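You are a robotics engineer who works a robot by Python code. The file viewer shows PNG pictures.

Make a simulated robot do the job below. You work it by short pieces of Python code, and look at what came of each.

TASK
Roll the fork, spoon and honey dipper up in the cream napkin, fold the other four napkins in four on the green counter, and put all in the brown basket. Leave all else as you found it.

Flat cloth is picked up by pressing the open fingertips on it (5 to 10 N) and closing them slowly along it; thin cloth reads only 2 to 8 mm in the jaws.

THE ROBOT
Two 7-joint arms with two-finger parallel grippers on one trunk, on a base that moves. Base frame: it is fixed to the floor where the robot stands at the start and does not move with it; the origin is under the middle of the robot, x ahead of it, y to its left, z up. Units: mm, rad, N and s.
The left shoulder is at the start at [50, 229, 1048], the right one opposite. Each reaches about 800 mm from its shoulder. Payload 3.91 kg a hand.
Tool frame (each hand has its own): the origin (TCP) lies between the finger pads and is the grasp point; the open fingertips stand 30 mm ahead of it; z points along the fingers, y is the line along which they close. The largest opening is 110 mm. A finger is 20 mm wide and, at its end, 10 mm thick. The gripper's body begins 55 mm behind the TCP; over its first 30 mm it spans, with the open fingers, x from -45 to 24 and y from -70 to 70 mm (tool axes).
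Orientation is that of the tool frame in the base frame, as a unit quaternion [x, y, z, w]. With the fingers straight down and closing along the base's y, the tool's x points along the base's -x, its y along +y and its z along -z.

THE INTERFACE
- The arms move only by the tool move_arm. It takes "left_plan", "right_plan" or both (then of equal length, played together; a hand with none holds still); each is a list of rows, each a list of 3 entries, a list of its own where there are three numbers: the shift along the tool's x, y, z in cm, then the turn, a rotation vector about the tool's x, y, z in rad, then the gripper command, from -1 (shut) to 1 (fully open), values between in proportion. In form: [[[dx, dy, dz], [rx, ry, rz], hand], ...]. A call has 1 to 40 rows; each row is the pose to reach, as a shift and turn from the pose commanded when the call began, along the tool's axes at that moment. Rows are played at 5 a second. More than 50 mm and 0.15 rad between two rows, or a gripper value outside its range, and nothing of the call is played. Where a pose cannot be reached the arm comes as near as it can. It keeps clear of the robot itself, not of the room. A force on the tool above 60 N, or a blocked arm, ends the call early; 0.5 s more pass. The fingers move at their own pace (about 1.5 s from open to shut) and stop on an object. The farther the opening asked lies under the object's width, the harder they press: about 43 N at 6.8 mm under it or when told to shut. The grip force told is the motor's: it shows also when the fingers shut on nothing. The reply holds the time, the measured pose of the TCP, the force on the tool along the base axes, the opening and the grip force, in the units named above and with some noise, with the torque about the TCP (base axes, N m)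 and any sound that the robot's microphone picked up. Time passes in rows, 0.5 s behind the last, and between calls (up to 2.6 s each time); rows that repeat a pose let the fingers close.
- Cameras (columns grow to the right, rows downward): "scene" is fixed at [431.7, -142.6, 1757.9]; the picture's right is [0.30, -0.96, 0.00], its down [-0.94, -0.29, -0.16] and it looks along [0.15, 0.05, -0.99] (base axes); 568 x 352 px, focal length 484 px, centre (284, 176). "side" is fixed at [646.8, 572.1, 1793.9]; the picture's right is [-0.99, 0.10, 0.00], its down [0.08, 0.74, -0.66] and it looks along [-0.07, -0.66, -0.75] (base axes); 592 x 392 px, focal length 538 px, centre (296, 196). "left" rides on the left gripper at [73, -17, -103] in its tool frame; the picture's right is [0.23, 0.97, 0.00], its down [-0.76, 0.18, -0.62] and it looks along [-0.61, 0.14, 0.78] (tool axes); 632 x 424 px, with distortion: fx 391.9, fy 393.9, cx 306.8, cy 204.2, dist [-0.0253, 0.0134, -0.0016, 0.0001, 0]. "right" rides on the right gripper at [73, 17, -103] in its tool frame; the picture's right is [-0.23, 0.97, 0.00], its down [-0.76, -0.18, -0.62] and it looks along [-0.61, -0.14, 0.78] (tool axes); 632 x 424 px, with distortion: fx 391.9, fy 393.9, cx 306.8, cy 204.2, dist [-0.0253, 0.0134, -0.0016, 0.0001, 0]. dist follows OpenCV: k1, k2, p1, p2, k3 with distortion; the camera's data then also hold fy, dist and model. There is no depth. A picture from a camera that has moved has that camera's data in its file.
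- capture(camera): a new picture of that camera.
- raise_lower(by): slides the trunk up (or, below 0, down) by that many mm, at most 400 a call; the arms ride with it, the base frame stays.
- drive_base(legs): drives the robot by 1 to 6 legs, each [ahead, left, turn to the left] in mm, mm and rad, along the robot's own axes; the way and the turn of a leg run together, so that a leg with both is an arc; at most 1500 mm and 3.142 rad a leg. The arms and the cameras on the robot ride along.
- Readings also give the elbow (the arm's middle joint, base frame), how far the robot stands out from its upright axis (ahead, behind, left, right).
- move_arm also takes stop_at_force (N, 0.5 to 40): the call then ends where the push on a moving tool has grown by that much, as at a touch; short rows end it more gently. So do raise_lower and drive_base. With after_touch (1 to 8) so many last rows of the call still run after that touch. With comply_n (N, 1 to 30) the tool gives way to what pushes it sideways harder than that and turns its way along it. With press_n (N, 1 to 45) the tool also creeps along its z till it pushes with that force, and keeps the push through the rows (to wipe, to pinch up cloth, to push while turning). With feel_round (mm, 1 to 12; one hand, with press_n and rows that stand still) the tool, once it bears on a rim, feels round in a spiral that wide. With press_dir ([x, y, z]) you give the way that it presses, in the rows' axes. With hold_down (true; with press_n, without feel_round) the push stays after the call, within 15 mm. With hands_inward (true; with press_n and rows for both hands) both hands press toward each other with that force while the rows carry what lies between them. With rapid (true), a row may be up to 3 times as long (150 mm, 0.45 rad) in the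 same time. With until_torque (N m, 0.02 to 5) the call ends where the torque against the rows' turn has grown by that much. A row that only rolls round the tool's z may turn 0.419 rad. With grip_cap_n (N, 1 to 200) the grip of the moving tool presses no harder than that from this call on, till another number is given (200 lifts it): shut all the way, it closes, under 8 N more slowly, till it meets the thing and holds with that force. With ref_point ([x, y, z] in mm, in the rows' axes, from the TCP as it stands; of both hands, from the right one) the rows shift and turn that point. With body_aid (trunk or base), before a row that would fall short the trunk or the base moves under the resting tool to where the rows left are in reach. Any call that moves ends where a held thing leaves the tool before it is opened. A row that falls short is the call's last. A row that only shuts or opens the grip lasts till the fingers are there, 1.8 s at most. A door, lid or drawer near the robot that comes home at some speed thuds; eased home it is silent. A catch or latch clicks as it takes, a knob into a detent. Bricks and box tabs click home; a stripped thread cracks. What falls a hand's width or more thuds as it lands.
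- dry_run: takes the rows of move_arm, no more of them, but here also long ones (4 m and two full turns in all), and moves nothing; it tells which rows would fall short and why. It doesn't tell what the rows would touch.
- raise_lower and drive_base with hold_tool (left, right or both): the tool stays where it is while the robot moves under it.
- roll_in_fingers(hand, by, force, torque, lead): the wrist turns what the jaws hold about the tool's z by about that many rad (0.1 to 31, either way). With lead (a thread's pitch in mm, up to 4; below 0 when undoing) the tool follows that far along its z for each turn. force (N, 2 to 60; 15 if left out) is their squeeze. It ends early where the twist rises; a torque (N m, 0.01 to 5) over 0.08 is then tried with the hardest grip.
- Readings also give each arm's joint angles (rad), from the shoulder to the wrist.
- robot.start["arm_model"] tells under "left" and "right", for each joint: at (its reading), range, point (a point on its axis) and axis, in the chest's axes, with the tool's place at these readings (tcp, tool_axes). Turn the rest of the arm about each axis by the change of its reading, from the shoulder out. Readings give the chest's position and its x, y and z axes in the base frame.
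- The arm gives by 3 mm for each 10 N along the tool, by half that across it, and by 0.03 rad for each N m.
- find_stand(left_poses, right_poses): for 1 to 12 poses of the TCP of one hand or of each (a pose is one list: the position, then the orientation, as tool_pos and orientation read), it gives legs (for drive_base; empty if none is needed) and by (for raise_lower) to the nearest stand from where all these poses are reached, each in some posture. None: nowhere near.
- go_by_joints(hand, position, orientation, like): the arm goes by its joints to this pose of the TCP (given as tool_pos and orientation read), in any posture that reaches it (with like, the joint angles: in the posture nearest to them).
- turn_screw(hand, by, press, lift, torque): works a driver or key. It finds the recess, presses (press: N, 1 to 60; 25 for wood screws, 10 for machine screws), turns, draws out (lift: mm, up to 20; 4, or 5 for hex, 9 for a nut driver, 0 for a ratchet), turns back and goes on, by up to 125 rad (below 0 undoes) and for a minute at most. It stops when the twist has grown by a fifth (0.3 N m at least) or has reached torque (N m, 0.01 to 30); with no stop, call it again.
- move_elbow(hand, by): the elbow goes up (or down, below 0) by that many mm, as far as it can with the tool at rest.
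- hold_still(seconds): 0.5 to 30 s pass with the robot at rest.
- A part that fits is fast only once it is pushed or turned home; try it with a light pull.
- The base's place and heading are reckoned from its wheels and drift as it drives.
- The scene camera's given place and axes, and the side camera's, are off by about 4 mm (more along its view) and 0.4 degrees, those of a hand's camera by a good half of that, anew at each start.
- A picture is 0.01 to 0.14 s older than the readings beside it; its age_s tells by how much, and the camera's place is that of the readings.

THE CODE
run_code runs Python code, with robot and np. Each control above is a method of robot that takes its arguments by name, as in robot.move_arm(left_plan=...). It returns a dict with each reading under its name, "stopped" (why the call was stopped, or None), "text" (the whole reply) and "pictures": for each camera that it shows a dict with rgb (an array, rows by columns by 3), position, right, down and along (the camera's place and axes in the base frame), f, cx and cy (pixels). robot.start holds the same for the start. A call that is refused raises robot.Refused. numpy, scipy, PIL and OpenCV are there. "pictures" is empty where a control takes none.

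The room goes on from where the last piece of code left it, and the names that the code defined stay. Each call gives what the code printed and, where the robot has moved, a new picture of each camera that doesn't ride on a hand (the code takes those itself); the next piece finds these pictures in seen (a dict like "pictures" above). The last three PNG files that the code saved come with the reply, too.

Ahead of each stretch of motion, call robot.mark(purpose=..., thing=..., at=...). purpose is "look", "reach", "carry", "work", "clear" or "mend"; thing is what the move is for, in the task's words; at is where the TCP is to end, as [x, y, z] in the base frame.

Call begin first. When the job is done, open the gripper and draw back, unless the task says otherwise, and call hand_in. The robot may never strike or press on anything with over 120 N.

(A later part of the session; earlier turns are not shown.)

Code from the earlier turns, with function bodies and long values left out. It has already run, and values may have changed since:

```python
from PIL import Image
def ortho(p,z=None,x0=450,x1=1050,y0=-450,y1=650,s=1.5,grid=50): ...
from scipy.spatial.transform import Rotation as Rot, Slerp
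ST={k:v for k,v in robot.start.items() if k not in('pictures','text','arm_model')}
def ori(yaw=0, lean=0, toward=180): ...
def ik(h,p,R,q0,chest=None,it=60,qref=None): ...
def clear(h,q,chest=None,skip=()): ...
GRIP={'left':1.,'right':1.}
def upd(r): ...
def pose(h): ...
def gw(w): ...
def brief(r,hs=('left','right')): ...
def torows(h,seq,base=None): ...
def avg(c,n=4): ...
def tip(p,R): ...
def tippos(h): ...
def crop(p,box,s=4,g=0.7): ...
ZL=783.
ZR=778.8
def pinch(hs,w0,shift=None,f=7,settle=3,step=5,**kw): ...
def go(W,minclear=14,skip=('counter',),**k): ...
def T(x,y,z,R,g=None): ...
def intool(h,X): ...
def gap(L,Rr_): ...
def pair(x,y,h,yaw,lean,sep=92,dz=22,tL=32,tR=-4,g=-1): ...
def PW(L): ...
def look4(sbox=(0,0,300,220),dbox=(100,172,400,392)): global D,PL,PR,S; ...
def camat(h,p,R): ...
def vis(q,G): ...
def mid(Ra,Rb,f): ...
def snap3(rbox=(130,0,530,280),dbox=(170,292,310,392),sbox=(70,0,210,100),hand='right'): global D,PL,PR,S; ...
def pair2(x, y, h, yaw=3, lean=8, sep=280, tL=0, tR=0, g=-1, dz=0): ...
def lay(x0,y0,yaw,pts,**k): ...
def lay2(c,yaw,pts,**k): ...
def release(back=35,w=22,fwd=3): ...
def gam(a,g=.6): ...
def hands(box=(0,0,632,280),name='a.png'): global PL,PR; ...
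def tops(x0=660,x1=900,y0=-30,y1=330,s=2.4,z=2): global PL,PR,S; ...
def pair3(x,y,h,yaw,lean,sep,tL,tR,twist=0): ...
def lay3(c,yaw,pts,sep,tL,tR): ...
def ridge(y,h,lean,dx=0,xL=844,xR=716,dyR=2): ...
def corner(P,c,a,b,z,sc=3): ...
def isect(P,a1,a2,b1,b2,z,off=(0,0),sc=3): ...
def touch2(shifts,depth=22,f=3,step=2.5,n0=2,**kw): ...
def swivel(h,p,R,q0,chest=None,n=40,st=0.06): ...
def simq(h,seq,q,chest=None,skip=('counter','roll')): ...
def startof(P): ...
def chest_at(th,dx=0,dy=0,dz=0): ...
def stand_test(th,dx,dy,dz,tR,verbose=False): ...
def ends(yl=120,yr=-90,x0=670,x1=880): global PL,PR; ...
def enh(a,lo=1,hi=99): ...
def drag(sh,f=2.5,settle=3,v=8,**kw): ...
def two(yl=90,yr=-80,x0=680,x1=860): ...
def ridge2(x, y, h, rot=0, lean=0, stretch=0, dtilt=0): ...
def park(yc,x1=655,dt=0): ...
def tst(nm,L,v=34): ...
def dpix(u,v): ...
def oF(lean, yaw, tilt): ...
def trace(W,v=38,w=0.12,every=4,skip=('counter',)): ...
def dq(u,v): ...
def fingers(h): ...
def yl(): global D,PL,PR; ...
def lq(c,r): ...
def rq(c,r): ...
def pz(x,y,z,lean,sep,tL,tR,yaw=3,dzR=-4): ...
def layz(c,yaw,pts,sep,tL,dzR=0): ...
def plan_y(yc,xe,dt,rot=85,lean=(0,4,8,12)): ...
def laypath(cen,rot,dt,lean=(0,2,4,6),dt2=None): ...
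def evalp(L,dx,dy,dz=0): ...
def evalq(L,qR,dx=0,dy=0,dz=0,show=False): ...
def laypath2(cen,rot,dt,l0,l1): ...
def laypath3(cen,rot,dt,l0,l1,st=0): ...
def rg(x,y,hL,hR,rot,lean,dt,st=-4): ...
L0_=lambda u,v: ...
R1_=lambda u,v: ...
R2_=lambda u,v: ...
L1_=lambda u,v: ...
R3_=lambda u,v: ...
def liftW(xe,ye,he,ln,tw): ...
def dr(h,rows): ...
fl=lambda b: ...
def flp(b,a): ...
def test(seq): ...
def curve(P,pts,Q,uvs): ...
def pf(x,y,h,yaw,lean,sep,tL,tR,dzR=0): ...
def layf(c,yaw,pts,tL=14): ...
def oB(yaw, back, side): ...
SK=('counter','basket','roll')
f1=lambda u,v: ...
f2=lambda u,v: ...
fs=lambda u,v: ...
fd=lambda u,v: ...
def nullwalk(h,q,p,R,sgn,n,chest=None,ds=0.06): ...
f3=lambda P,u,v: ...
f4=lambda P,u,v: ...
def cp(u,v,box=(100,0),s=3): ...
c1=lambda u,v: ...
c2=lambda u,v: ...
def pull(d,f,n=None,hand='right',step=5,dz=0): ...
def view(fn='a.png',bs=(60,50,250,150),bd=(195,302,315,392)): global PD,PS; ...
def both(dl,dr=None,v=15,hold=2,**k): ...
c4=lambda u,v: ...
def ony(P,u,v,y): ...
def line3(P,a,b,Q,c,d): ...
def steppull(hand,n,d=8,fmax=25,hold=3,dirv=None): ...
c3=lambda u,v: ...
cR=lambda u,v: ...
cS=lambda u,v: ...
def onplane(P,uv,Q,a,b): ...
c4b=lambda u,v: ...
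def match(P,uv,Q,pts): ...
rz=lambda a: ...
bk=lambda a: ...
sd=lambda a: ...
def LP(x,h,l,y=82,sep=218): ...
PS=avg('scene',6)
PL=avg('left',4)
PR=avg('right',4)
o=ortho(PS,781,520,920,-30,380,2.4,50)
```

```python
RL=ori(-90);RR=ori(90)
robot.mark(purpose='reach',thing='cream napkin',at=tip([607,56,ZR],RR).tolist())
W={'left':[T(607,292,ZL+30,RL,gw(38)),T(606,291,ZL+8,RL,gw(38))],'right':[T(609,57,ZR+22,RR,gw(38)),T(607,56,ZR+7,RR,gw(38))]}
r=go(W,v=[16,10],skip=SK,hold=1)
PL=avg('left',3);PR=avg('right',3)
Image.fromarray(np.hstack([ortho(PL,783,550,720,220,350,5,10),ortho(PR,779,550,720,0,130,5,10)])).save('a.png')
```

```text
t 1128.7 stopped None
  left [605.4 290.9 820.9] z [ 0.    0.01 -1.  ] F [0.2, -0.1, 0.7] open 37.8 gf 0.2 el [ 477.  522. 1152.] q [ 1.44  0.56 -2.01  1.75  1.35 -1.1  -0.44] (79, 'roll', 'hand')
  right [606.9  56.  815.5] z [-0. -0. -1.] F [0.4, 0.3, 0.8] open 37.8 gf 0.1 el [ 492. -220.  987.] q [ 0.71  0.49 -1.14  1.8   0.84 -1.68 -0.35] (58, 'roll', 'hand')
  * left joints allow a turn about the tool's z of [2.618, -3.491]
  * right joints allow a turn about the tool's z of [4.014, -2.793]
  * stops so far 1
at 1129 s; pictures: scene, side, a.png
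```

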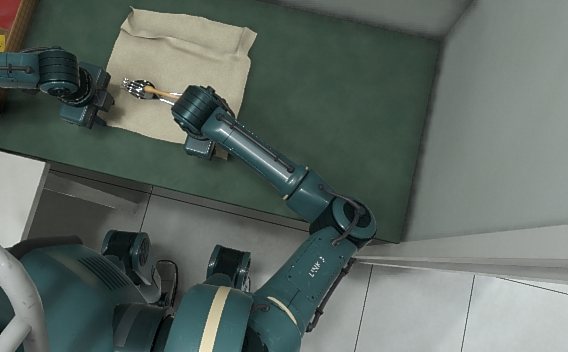

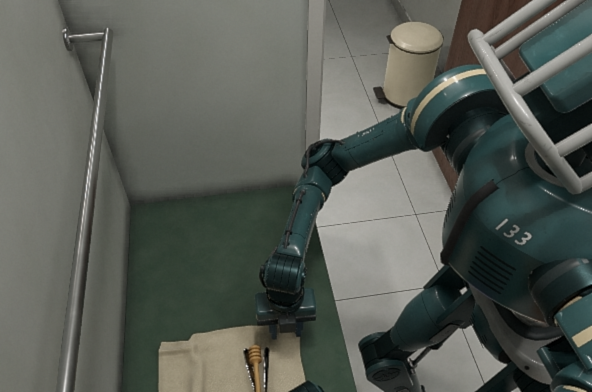

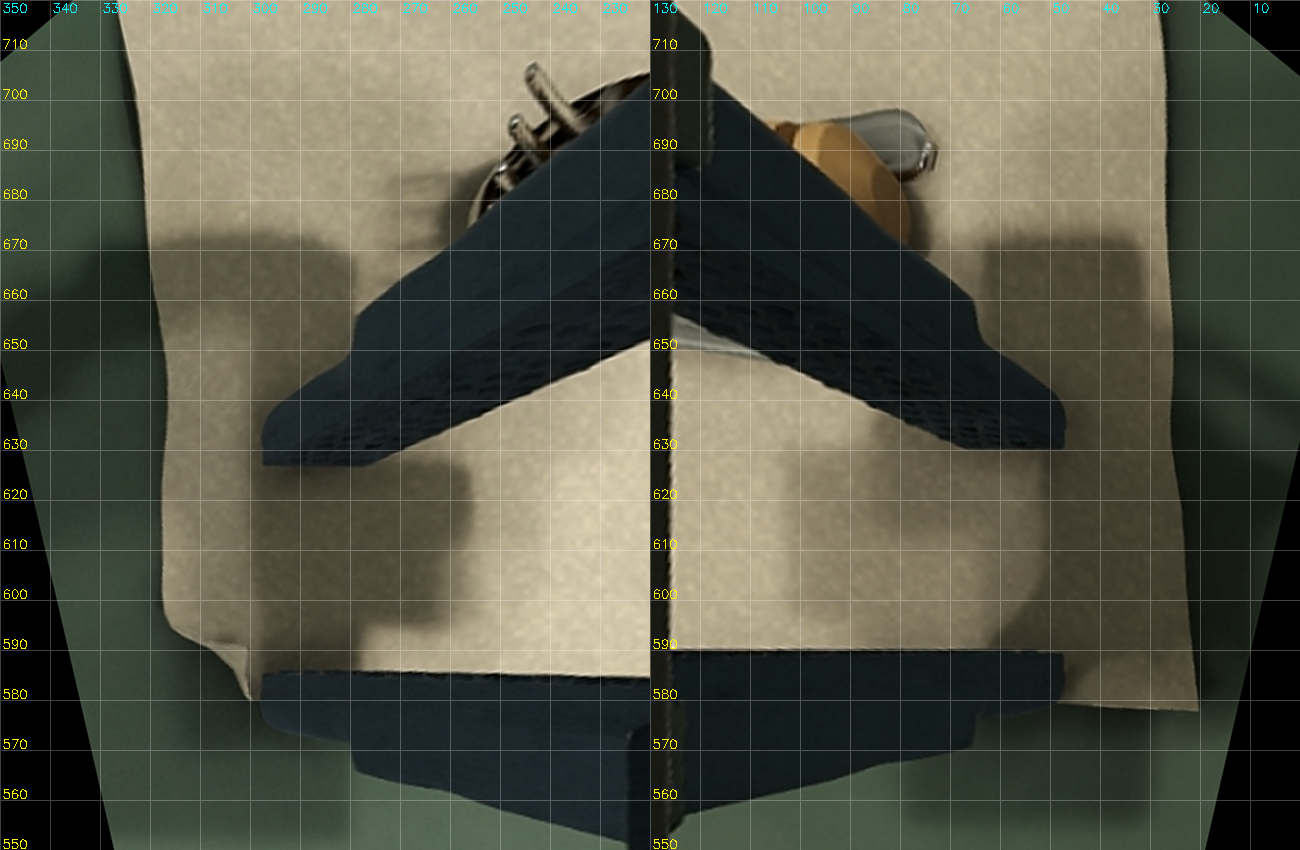

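```python
r=touch2({'left':[2,-1],'right':[-1,-1]},depth=7.5,f=3,step=2.5)
robot.mark(purpose='work',thing='cream napkin',at=tip([618,55,ZR],RR).tolist())
r=pinch(['left','right'],38,shift=[12,0,0],f=7)
PL=avg('left',3);PR=avg('right',3)
Image.fromarray(np.hstack([crop(PL,(170,0,480,280),2,.8),crop(PR,(150,0,460,280),2,.8)])).save('a.png')
```

```text
t 1130.1 stopped stopped in row 3 (right hand): the force on the tool changed by as much as was asked; the commanded pose now lies on the row's line, as far along as the tool got
  left [608.3 289.8 814.5] z [ 0.  0. -1.] F [0.3, 0.1, 0.7] open 37.8 gf 0.1 el [ 478.  519. 1148.] q [ 1.43  0.55 -2.01  1.72  1.35 -1.09 -0.44] (74, 'roll', 'hand')
  right [605.9  55.2 809.2] z [-0. -0. -1.] F [0.5, 0.4, 1.6] open 37.8 gf 0.1 el [ 490. -221.  986.] q [ 0.7   0.49 -1.14  1.79  0.83 -1.66 -0.35] (53, 'roll', 'hand')
  * left joints allow a turn about the tool's z of [2.618, -3.491]
  * right joints allow a turn about the tool's z of [3.665, -2.793]
  * stops so far 1
  * stopped in row 3 (right hand) the force on the tool changed by as much as was asked; the commanded pose now lies on the row's line, as far along as the tool got
  tips [array([608.3, 289.9, 784.5]), array([605.9,  55.1, 779.2])]
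t 1132.7 stopped None
  left [619.2 289.5 814.2] z [ 0. -0. -1.] F [-2.0, 0.3, 7.2] open 2.2 gf 5.5 el [ 480.  515. 1146.] q [ 1.42  0.54 -2.    1.68  1.37 -1.09 -0.48] (72, 'roll', 'hand')
  right [617.4  55.9 808.8] z [-0. -0. -1.] F [-1.6, 0.3, 6.7] open 1.9 gf 43.1 el [ 494. -217.  988.] q [ 0.72  0.48 -1.13  1.75  0.85 -1.65 -0.39] (51, 'roll', 'hand')
  * left_mean force [-1.98, 0.19, 7.19]
  * right_mean force [-1.62, 0.2, 6.85]
  * left joints allow a turn about the tool's z of [2.443, -3.491]
  * right joints allow a turn about the tool's z of [3.665, -2.793]
  * stops so far 1
  tips [array([619.3, 289.5, 784.2]), array([617.3,  55.9, 778.8])]
at 1133 s; pictures: scene, side, a.png
```

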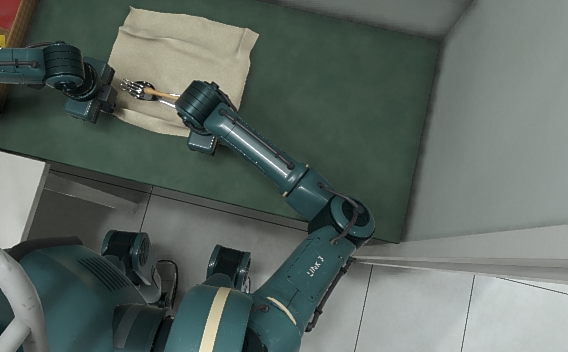

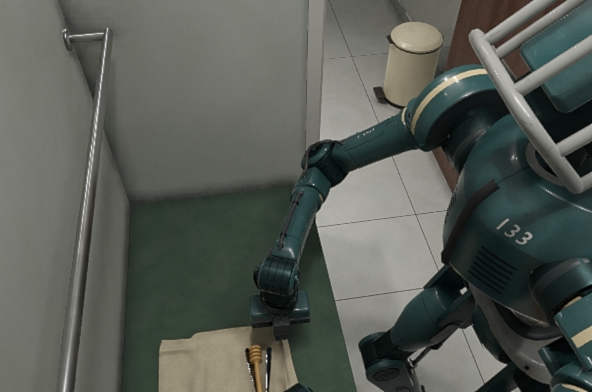

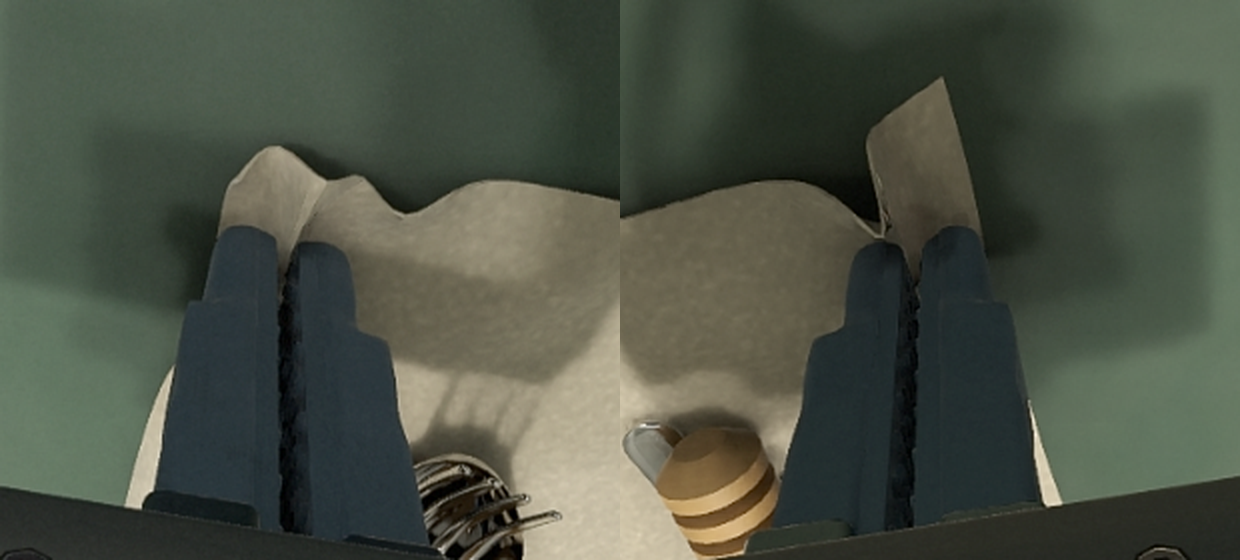

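```python
RL1=ori(-90,12,0);RR1=ori(90,12,0)
robot.mark(purpose='work',thing='cream napkin',at=tip([650,54,ZR+30],RR1).tolist())
W={'left':[T(620,289.5,ZL+6,RL),T(630,291,ZL+26,RL),T(652,292,ZL+38,RL1)],'right':[T(618,56,ZR+5,RR),T(626,55,ZR+20,RR),T(648,54,ZR+30,RR1)]}
r=go(W,v=[4,9,9],skip=SK,hold=1)
PL=avg('left',3);PR=avg('right',3);PD=avg('side',3);PS=avg('scene',4)
Image.fromarray(np.hstack([crop(PL,(170,0,520,300),2,.8),crop(PR,(110,0,460,300),2,.8)])).save('a.png')
view('b.png',(90,40,250,160),(200,300,320,392))
```

```text
t 1135.0 stopped None
  left [658.7 291.9 847.6] z [-0.21  0.   -0.98] F [0.5, -0.8, 0.4] open 2.2 gf 5.0 el [ 500.  485. 1149.] q [ 1.43  0.42 -1.89  1.36  1.69 -1.32 -0.78] (100, 'roll', 'hand')
  right [654.3  53.1 836.1] z [-0.21  0.   -0.98] F [0.2, 0.8, 0.9] open 1.9 gf 43.2 el [ 521. -192. 1006.] q [ 0.83  0.4  -1.05  1.5   1.07 -1.77 -0.53] (72, 'roll', 'hand')
  * left joints allow a turn about the tool's z of [2.094, -3.84]
  * right joints allow a turn about the tool's z of [3.665, -2.443]
  * stops so far 1
at 1135 s; pictures: scene, side, a.png, b.png
```

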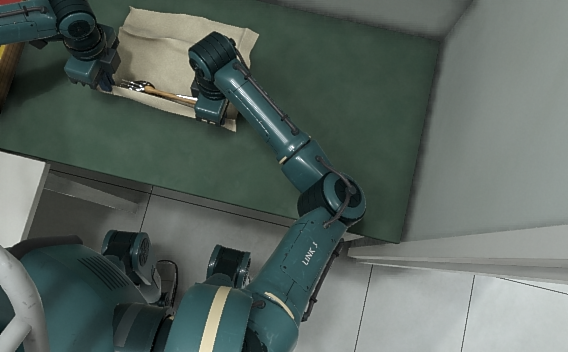

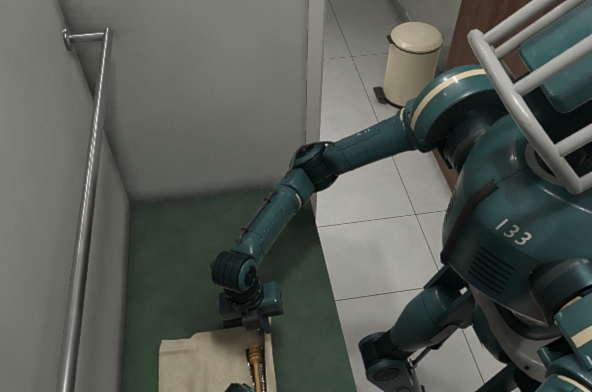

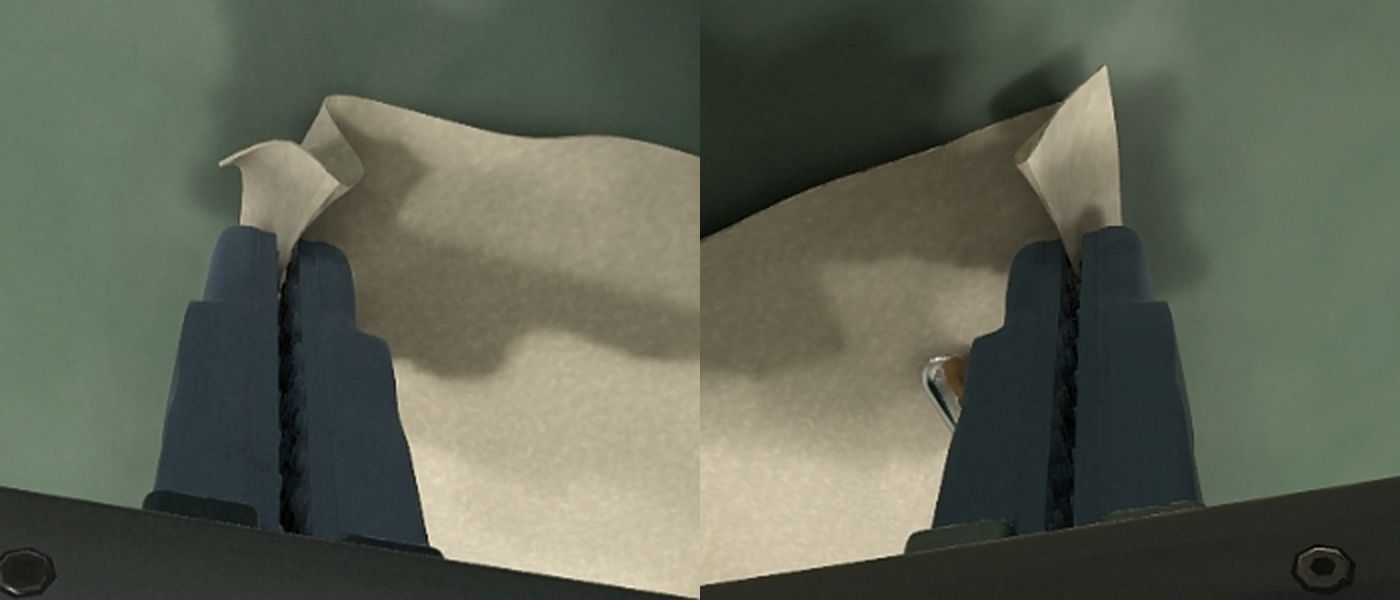

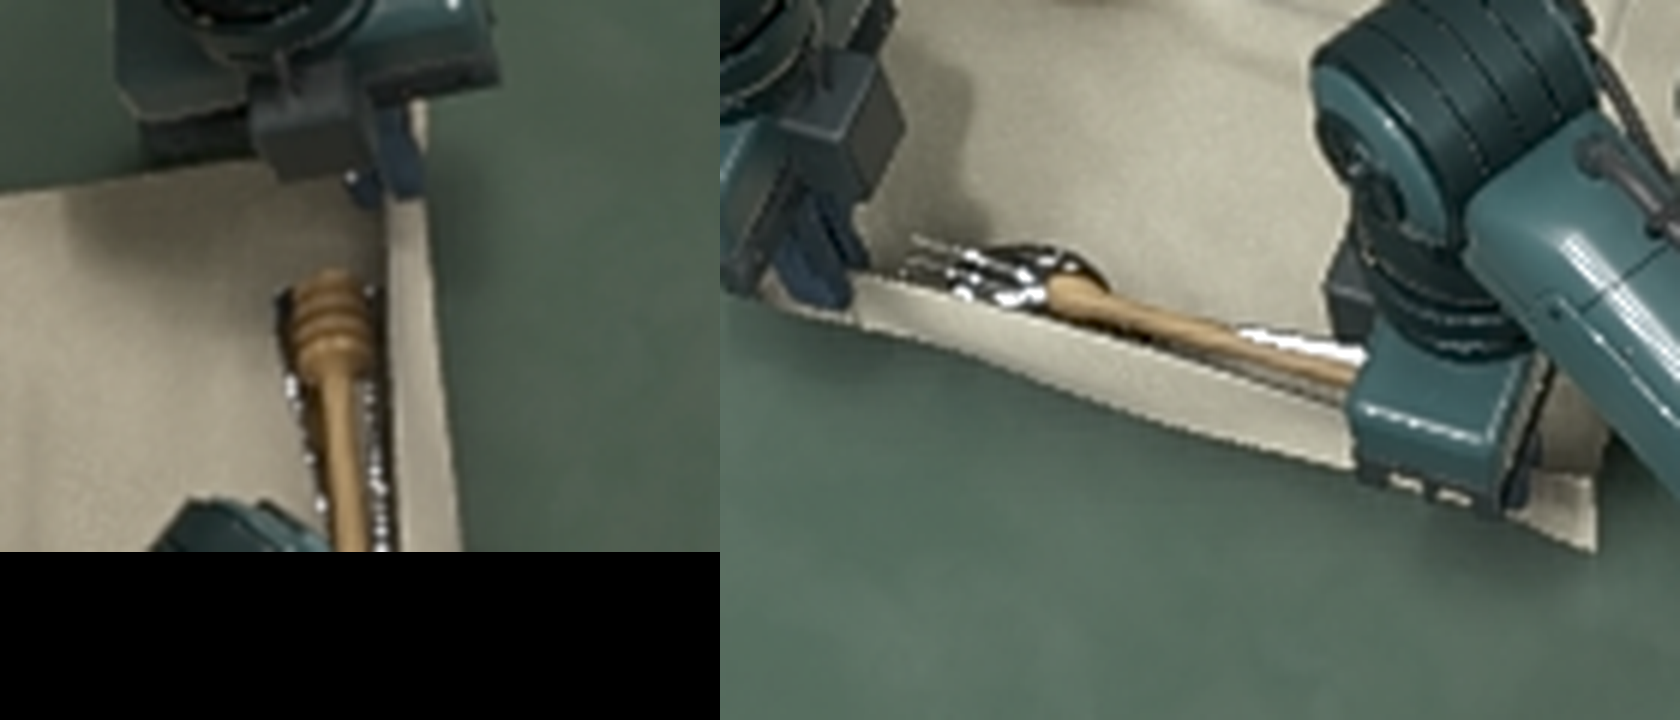

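```python
RL2=ori(-90,26,0);RR2=ori(90,26,0)
robot.mark(purpose='work',thing='cream napkin',at=tip([686,54,ZR+30],RR2).tolist())
W={'left':[T(672,292,ZL+39,ori(-90,20,0)),T(690,292,ZL+33,RL2)],'right':[T(668,54,ZR+33,ori(90,20,0)),T(686,54,ZR+29,RR2)]}
r=go(W,v=[8,7],skip=SK,hold=1)
PL=avg('left',3);PR=avg('right',3)
Image.fromarray(np.hstack([crop(PL,(170,0,520,300),2,.8),crop(PR,(110,0,460,300),2,.8)])).save('a.png')
view('b.png',(90,40,250,160),(200,300,320,392))
```

```text
t 1137.2 stopped None
  left [703.2 292.7 842.7] z [-0.44 -0.   -0.9 ] F [0.7, -0.4, 0.5] open 2.2 gf 4.7 el [ 525.  397. 1119.] q [ 1.34  0.13 -1.84  0.68  1.85 -1.62 -1.15] (91, 'back', 'fore')
  right [699.7  54.2 834.7] z [-0.43 -0.   -0.9 ] F [0.1, -0.1, 1.0] open 1.9 gf 43.2 el [ 550. -134. 1032.] q [ 0.97  0.22 -1.03  0.98  1.19 -1.86 -0.79] (76, 'roll', 'hand')
  * left joints allow a turn about the tool's z of [1.745, -4.189]
  * right joints allow a turn about the tool's z of [3.84, -2.094]
  * stops so far 1
at 1137 s; pictures: scene, side, a.png, b.png
```

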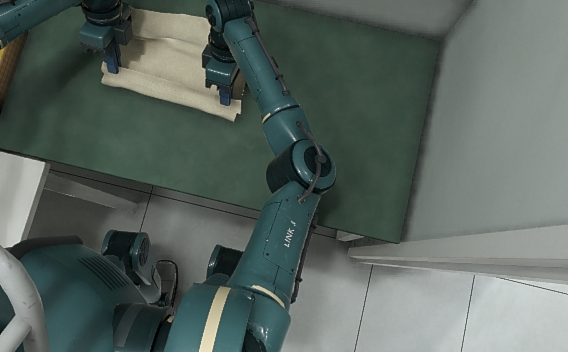

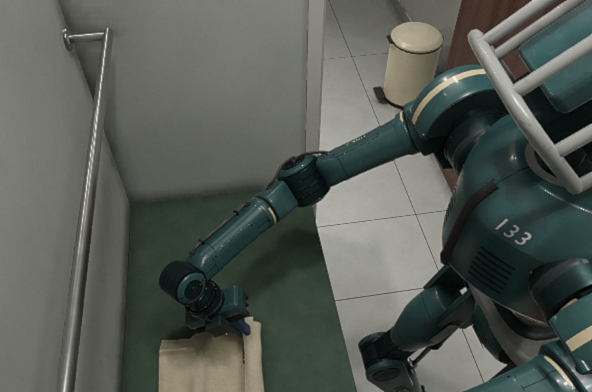

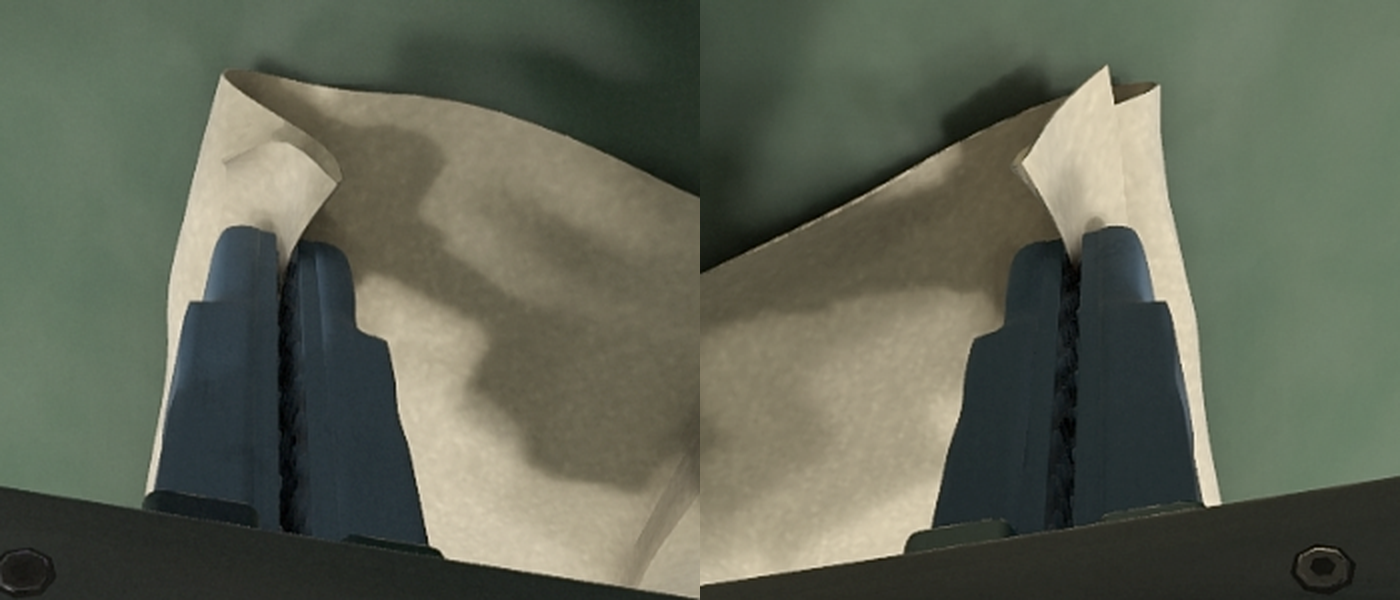

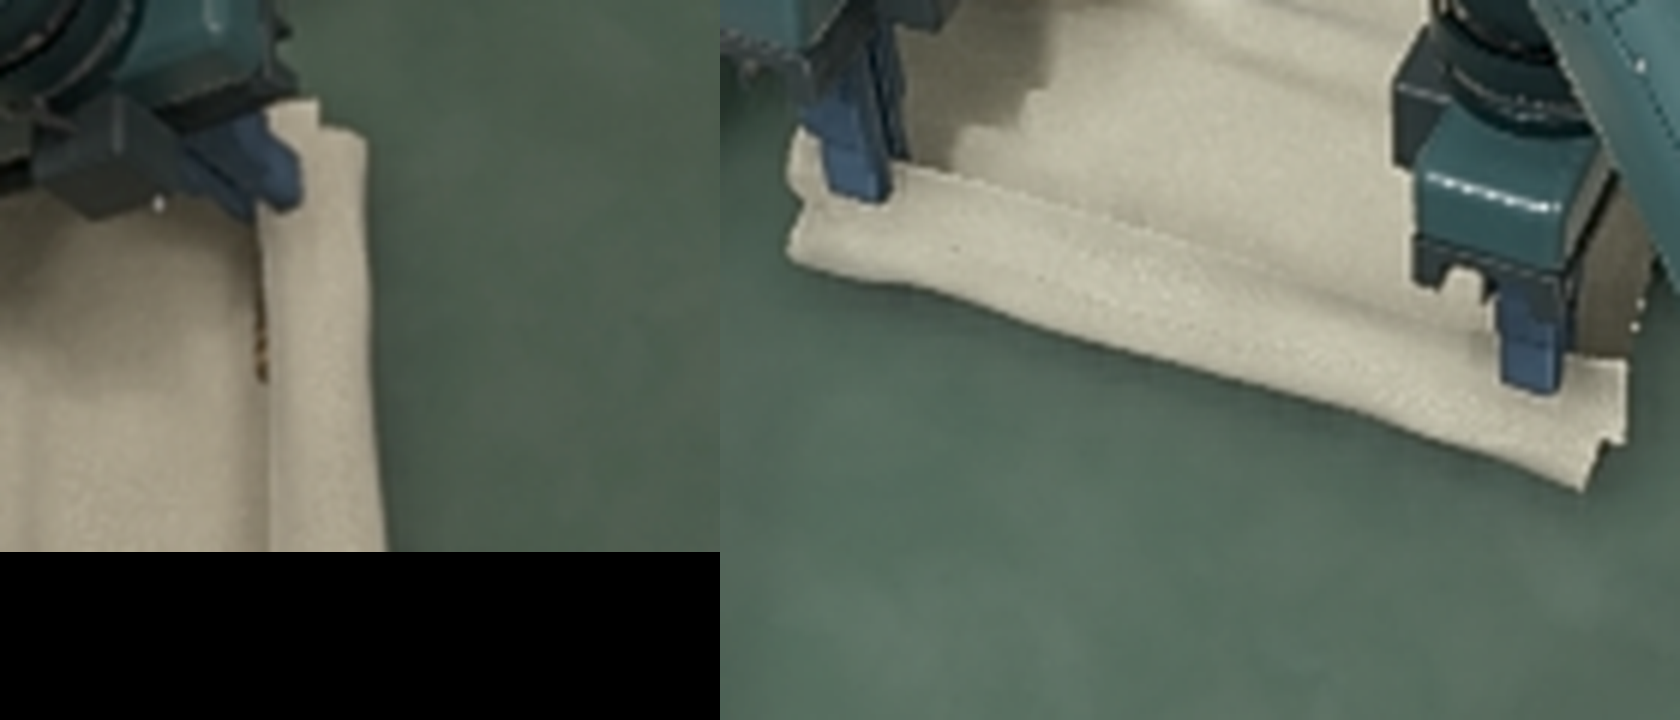

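```python
r=go({'left':[T(697,292,ZL+26,RL2)],'right':[T(694,54,ZR+22,RR2)]},v=5,skip=SK,quiet=True)
RL3=ori(-90,6,180);RR3=ori(90,6,180)
robot.mark(purpose='clear',thing='cream napkin',at=tip([828,62,ZR+35],RR3).tolist())
W={'left':[T(698,292,ZL+27,RL2,gw(13)),T(712,292,ZL+52,ori(-90,20,0),gw(18)),T(765,293,ZL+58,ori(-90,6,0),gw(32)),T(808,294,ZL+40,RL3,gw(36))],
   'right':[T(695,54,ZR+23,RR2,gw(13)),T(709,54,ZR+48,ori(90,20,0),gw(18)),T(775,58,ZR+54,ori(90,6,0),gw(32)),T(828,62,ZR+35,RR3,gw(38))]}
trace(W,v=[2,12,20,18],skip=SK,every=5)
r=go(W,v=[2,12,20,18],skip=SK,hold=1)
PL=avg('left',3);PR=avg('right',3)
Image.fromarray(np.hstack([ortho(PL,783,640,900,200,360,4,10),ortho(PR,779,640,900,0,160,4,10)])).save('a.png')
view('b.png',(90,0,270,140),(150,300,300,392))
```

```text
left 4 0 [ 1.41  0.18 -1.83  0.82  1.79 -1.49 -1.08] [ 526.  415. 1142.] (92, 'back', 'hand')
    left 9 0 [ 1.41  0.17 -1.85  0.79  1.63 -1.17 -1.06] [ 526.  412. 1141.] (52, 'back', 'hand')
    left 10 0 [ 1.4   0.17 -1.85  0.79  1.62 -1.14 -1.05] [ 526.  412. 1139.] (49, 'back', 'hand')
  worst (49, 'back', 'hand', 10)
    right 4 0 [ 1.02  0.26 -1.04  1.05  1.12 -1.79 -0.78] [ 557. -143. 1045.] (105, 'back', 'hand')
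    right 9 0 [ 1.09  0.19 -1.09  0.87  0.92 -1.47 -0.86] [ 566. -120. 1060.] (45, 'back', 'hand')
    right 10 0 [ 1.08  0.18 -1.1   0.86  0.91 -1.44 -0.86] [ 566. -118. 1060.] (42, 'back', 'hand')
  worst (42, 'back', 'hand', 10)
every row is in reach
gap 142.0
t 1141.2 stopped None
  left [805.  294.2 852.5] z [ 0.1   0.   -0.99] F [0.1, 0.1, 0.7] open 35.0 gf 0.2 el [ 527.  410. 1141.] q [ 1.42  0.17 -1.89  0.79  1.65 -1.13 -1.05] (49, 'back', 'hand')
  right [825.3  62.  843.5] z [ 0.11  0.   -0.99] F [0.4, 0.6, 0.9] open 36.9 gf 0.0 el [ 565. -118. 1058.] q [ 1.08  0.18 -1.08  0.86  0.89 -1.44 -0.87] (41, 'back', 'hand')
  * left joints allow a turn about the tool's z of [1.92, -4.014]
  * right joints allow a turn about the tool's z of [4.363, -2.094]
  * stops so far 1
at 1141 s; pictures: scene, side, a.png, b.png
```

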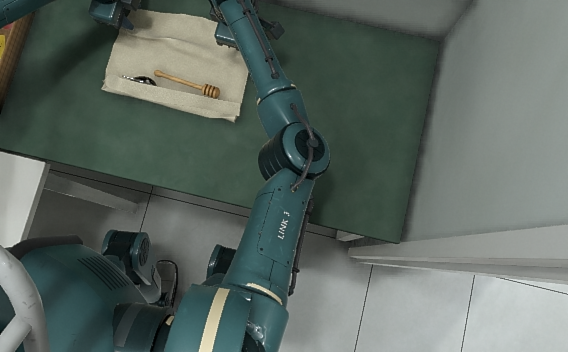

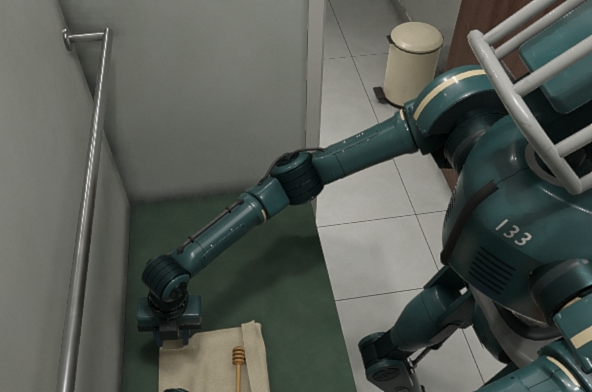

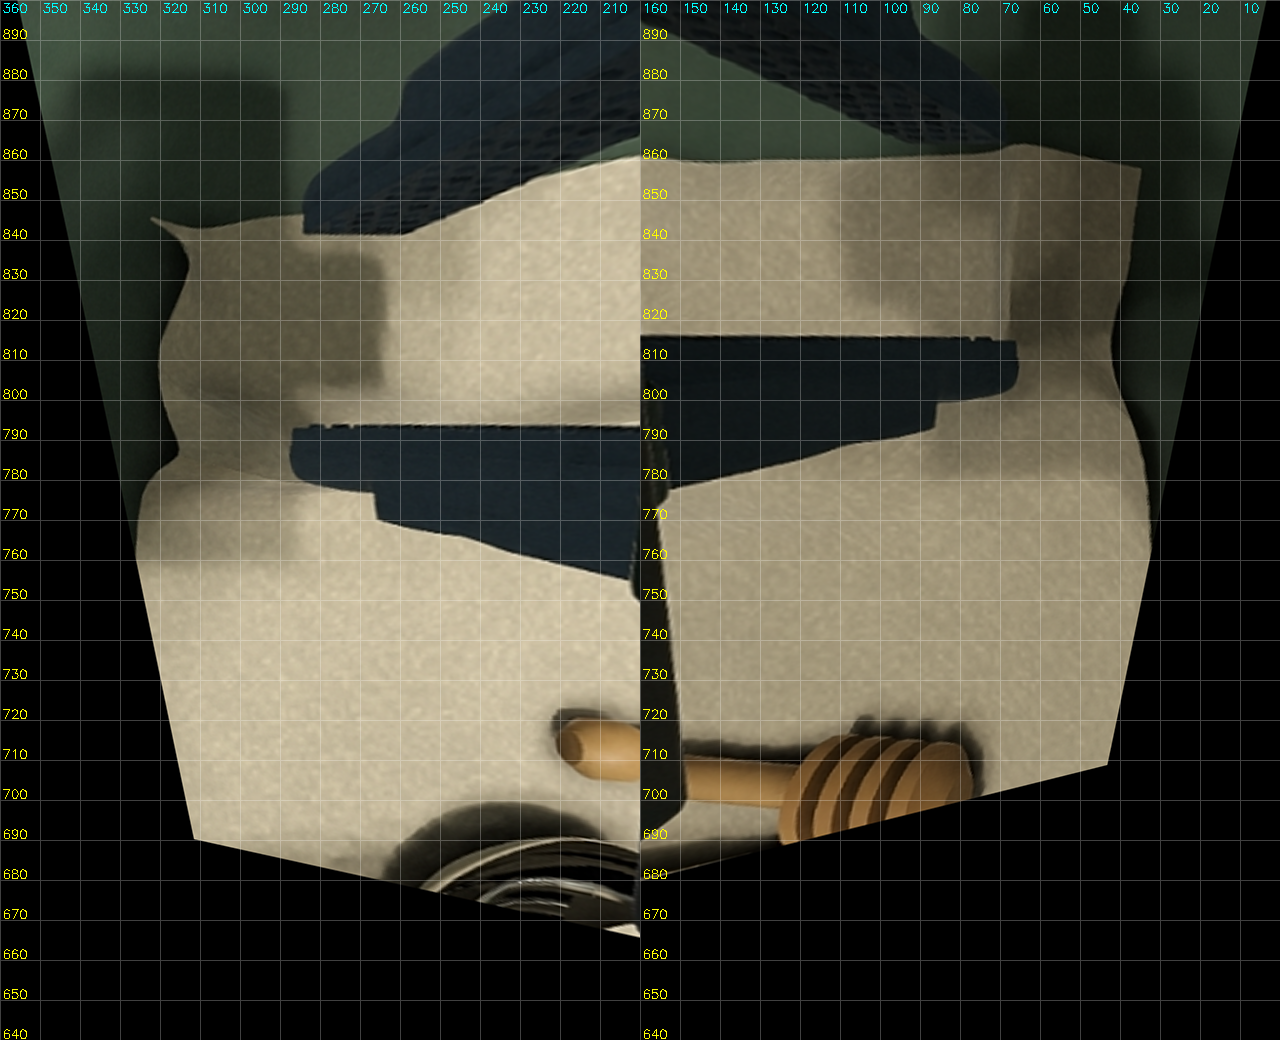

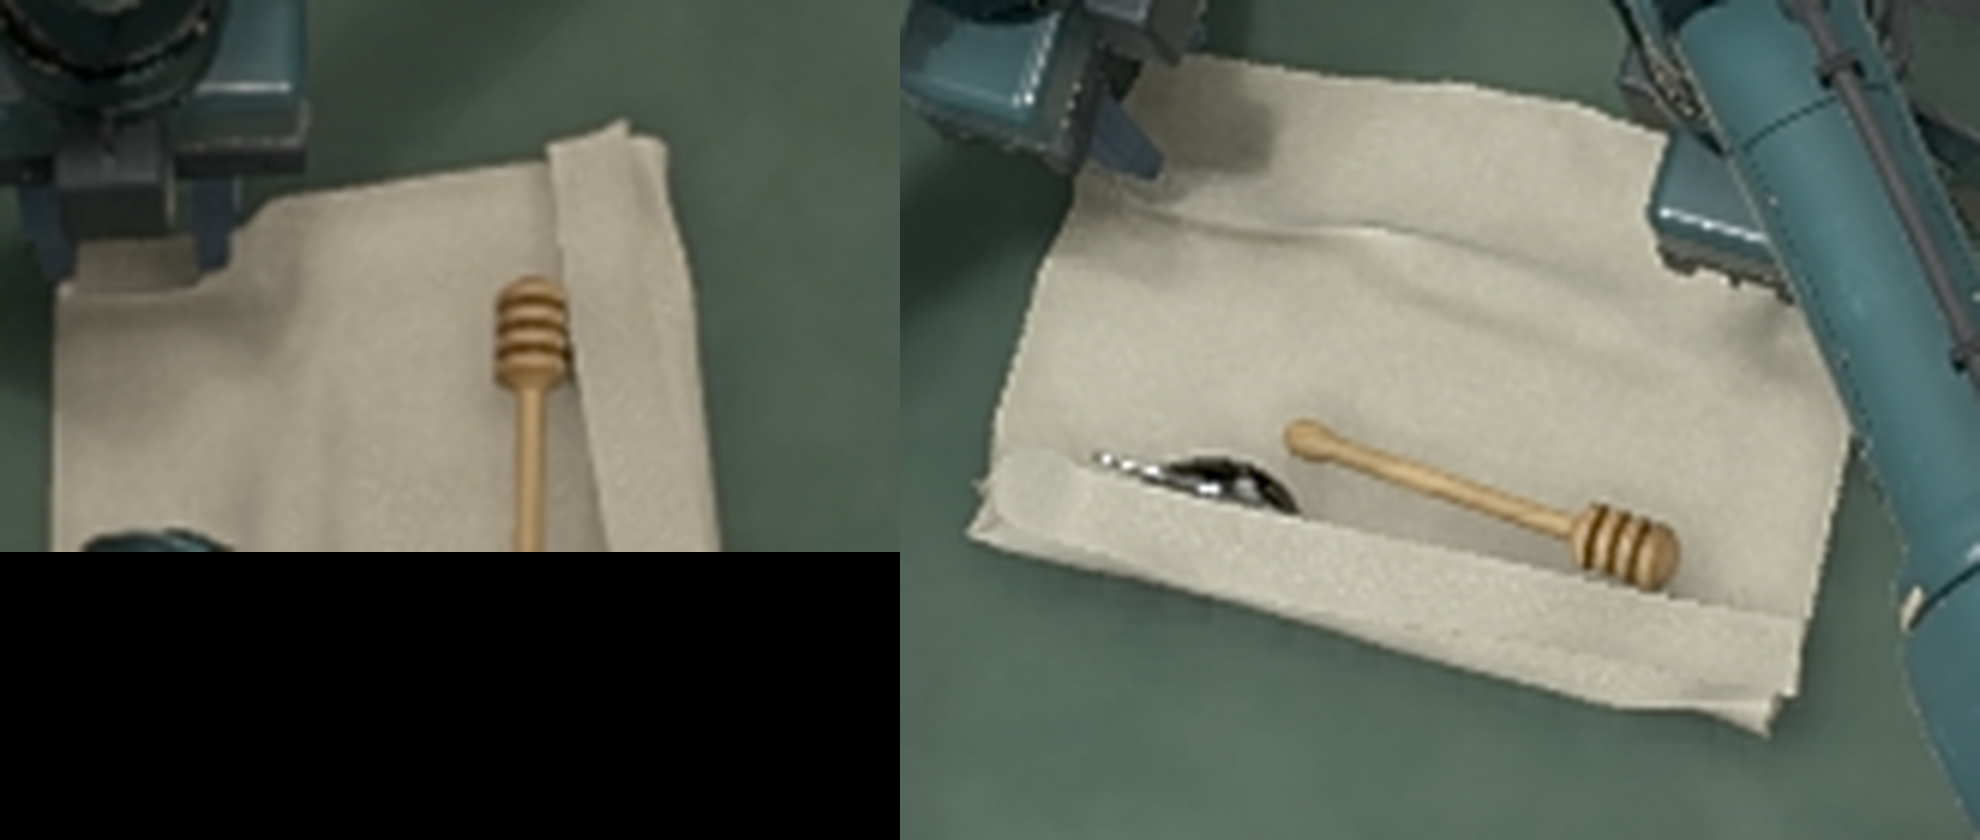

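```python
RL3=ori(-90,1,180);RR3=ori(90,1,180)
robot.mark(purpose='reach',thing='cream napkin',at=tip([832,51,ZR],RR3).tolist())
W={'left':[T(815,299,ZL+18,RL3,gw(38)),T(816,300,ZL+7,RL3,gw(38))],'right':[T(831,53,ZR+16,RR3,gw(38)),T(832,51,ZR+7,RR3,gw(38))]}
r=go(W,v=[14,8],skip=SK,hold=1)
PL=avg('left',3);PR=avg('right',3)
Image.fromarray(np.hstack([ortho(PL,783,750,880,230,350,5,10),ortho(PR,779,750,880,0,120,5,10)])).save('a.png')
```

```text
t 1142.8 stopped None
  left [814.1 299.  820.2] z [ 0.02  0.   -1.  ] F [0.1, 0.1, 0.7] open 38.1 gf 0.0 el [ 525.  322. 1102.] q [ 1.28 -0.12 -1.87  0.15  1.78 -1.23 -1.42] (35, 'back', 'hand')
  right [831.2  51.2 815.6] z [ 0.02 -0.   -1.  ] F [0.4, 0.4, 0.9] open 36.9 gf 0.1 el [ 568.  -87. 1065.] q [ 1.11  0.08 -1.06  0.57  0.93 -1.4  -1.02] (31, 'back', 'hand')
  * left joints allow a turn about the tool's z of [0.0, -0.175]
  * right joints allow a turn about the tool's z of [4.189, -1.92]
  * stops so far 1
at 1143 s; pictures: scene, side, a.png
```

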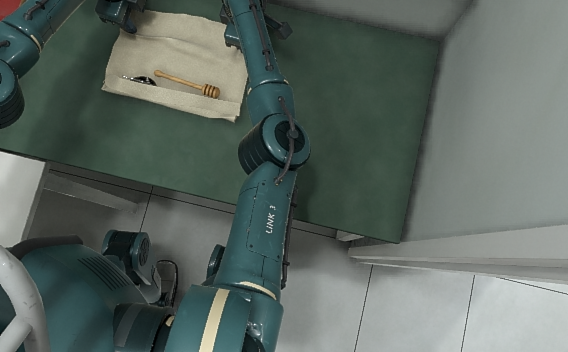

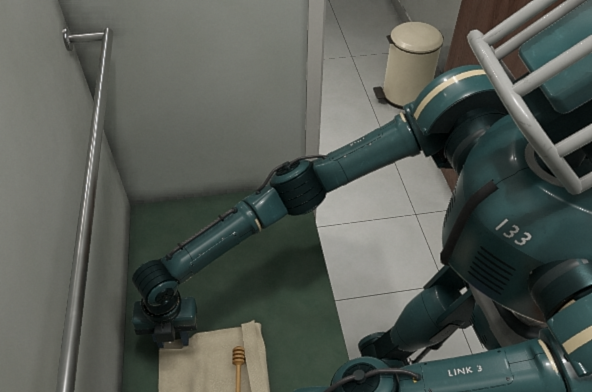

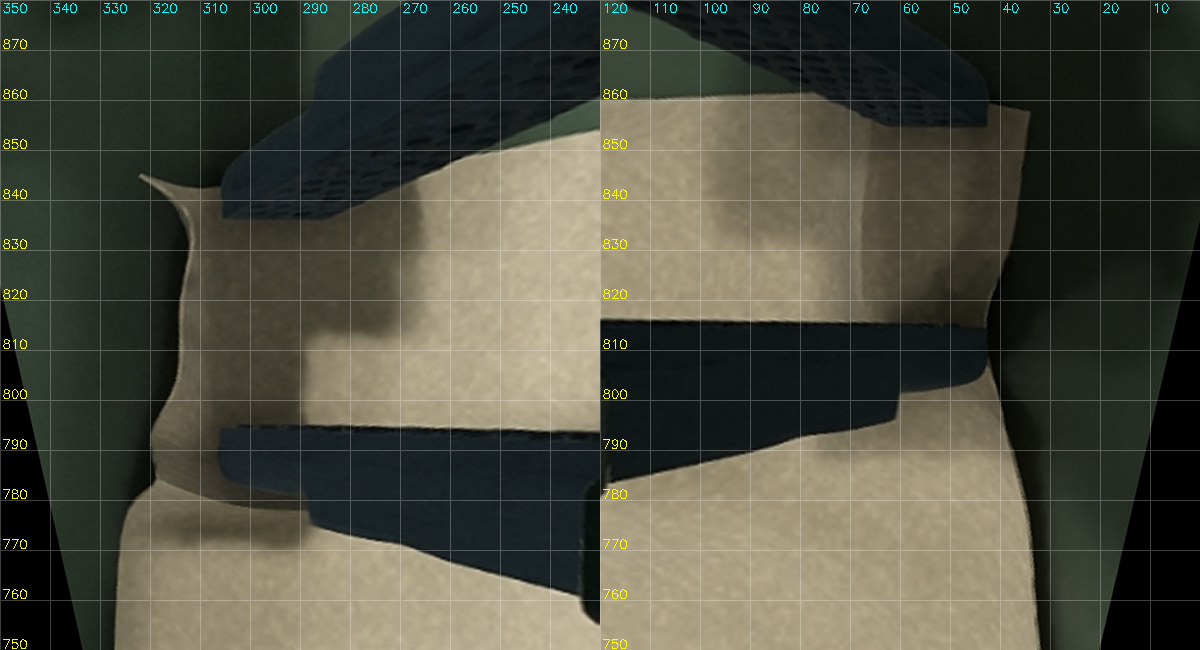

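```python
r=touch2({'left':[0,-1],'right':[-1,0]},depth=7.5,f=3,step=2.5)
robot.mark(purpose='work',thing='cream napkin',at=tip([830,51,ZR],RR3).tolist())
r=pinch(['left','right'],38,f=7)
PL=avg('left',3);PR=avg('right',3)
Image.fromarray(np.hstack([crop(PL,(170,0,480,280),2,.7),crop(PR,(150,0,460,280),2,.7)])).save('a.png')
```

```text
t 1143.7 stopped None
  left [813.7 299.5 818.6] z [ 0.02  0.   -1.  ] F [0.4, 0.0, 1.3] open 38.1 gf 0.0 el [ 525.  321. 1100.] q [ 1.28 -0.12 -1.86  0.14  1.78 -1.23 -1.43] (35, 'back', 'hand')
  right [830.2  51.1 811.2] z [ 0.02 -0.   -1.  ] F [0.3, 0.2, 0.8] open 36.9 gf 0.0 el [ 567.  -85. 1063.] q [ 1.1   0.08 -1.06  0.56  0.93 -1.39 -1.02] (31, 'back', 'hand')
  * left hand out of reach, approached as far as the arm can row 2 (row 2: the arm is stretched; short by 4.0 mm and 0.0 rad)
  * left joints allow a turn about the tool's z of [1.571, -4.363]
  * right joints allow a turn about the tool's z of [4.189, -1.92]
  * stops so far 1
  tips [array([814.3, 299.5, 788.6]), array([830.7,  51.1, 781.2])]
t 1144.6 stopped None
  left [811.8 298.8 814.7] z [ 0.02  0.   -1.  ] F [0.5, -0.1, 2.0] open 38.1 gf 0.1 el [ 524.  320. 1098.] q [ 1.27 -0.12 -1.86  0.14  1.78 -1.22 -1.42] (37, 'back', 'hand')
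  right [830.2  50.8 807.8] z [ 0.01 -0.   -1.  ] F [-0.2, 0.0, 6.6] open 36.9 gf 0.6 el [ 567.  -81. 1064.] q [ 1.1   0.06 -1.06  0.52  0.93 -1.38 -1.04] (31, 'back', 'hand')
  * left_mean force [0.46, -0.02, 1.46]
  * left hand out of reach, approached as far as the arm can row 3 (row 3: the arm is stretched; short by 0.0 mm and 0.0 rad)
  * right_mean force [0.21, 0.28, 3.62]
  * left joints allow a turn about the tool's z of [0.0, 0.0]
  * right joints allow a turn about the tool's z of [4.189, -1.92]
  * stops so far 1
  tips [array([812.4, 298.8, 784.7]), array([830.6,  50.8, 777.8])]
at 1145 s; pictures: scene, side, a.png
```

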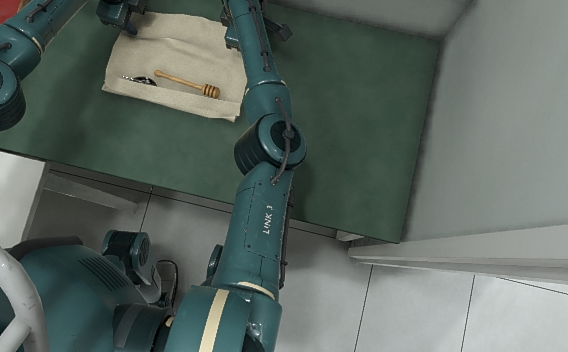

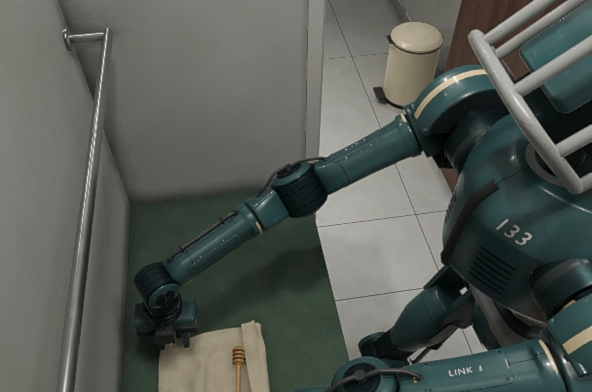

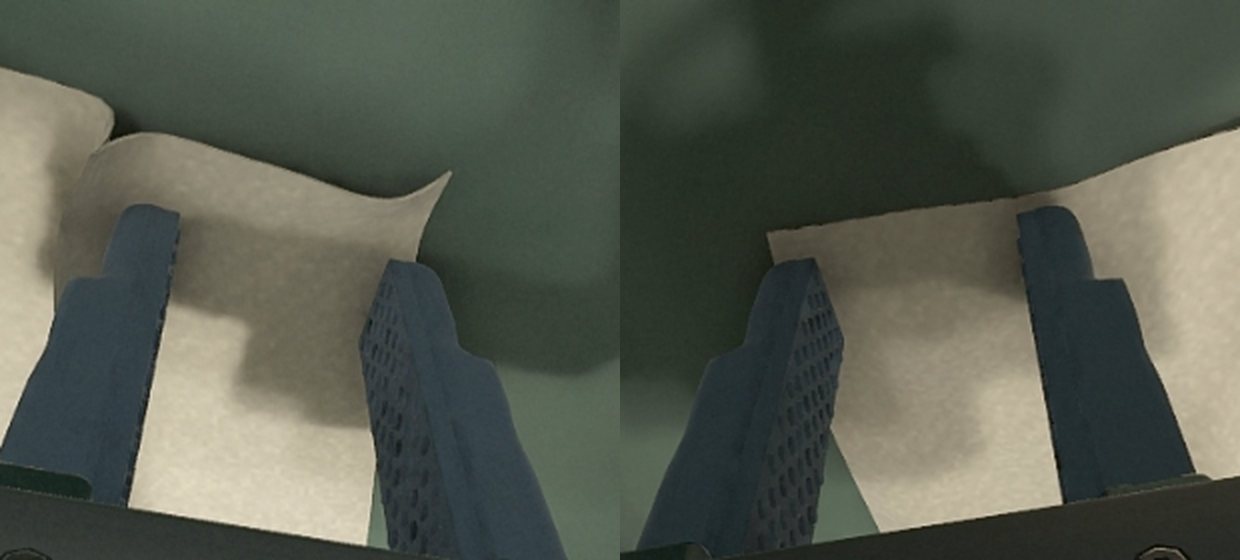

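```python
GRIP['left']=gw(38);GRIP['right']=gw(38)
robot.mark(purpose='reach',thing='cream napkin',at=pose('left')[0].tolist())
r=upd(robot.raise_lower(by=-50,hold_tool='both',stop_at_force=15));brief(r);print(tippos('left').round(1),tippos('right').round(1),ST['chest position'])
```

```text
t 1146.7 stopped None
  left [813.3 299.3 815.1] z [ 0.02 -0.   -1.  ] F [0.2, 0.0, 0.5] open 38.1 gf 0.0 el [ 528.  345. 1100.] q [ 1.31 -0.04 -1.87  0.31  1.76 -1.21 -1.35] (36, 'back', 'hand')
  right [830.3  50.9 807.8] z [ 0.01 -0.   -1.  ] F [0.2, -0.5, 6.8] open 36.9 gf 0.0 el [ 568.  -87. 1056.] q [ 1.11  0.08 -1.06  0.57  0.93 -1.4  -1.02] (31, 'back', 'hand')
  * left hand out of reach, approached as far as the arm can row 1
  * stops so far 1
[814.  299.2 785.1] [830.7  50.8 777.8] [207.8, 106.0, 1185.5]
at 1147 s; pictures: scene, side
```

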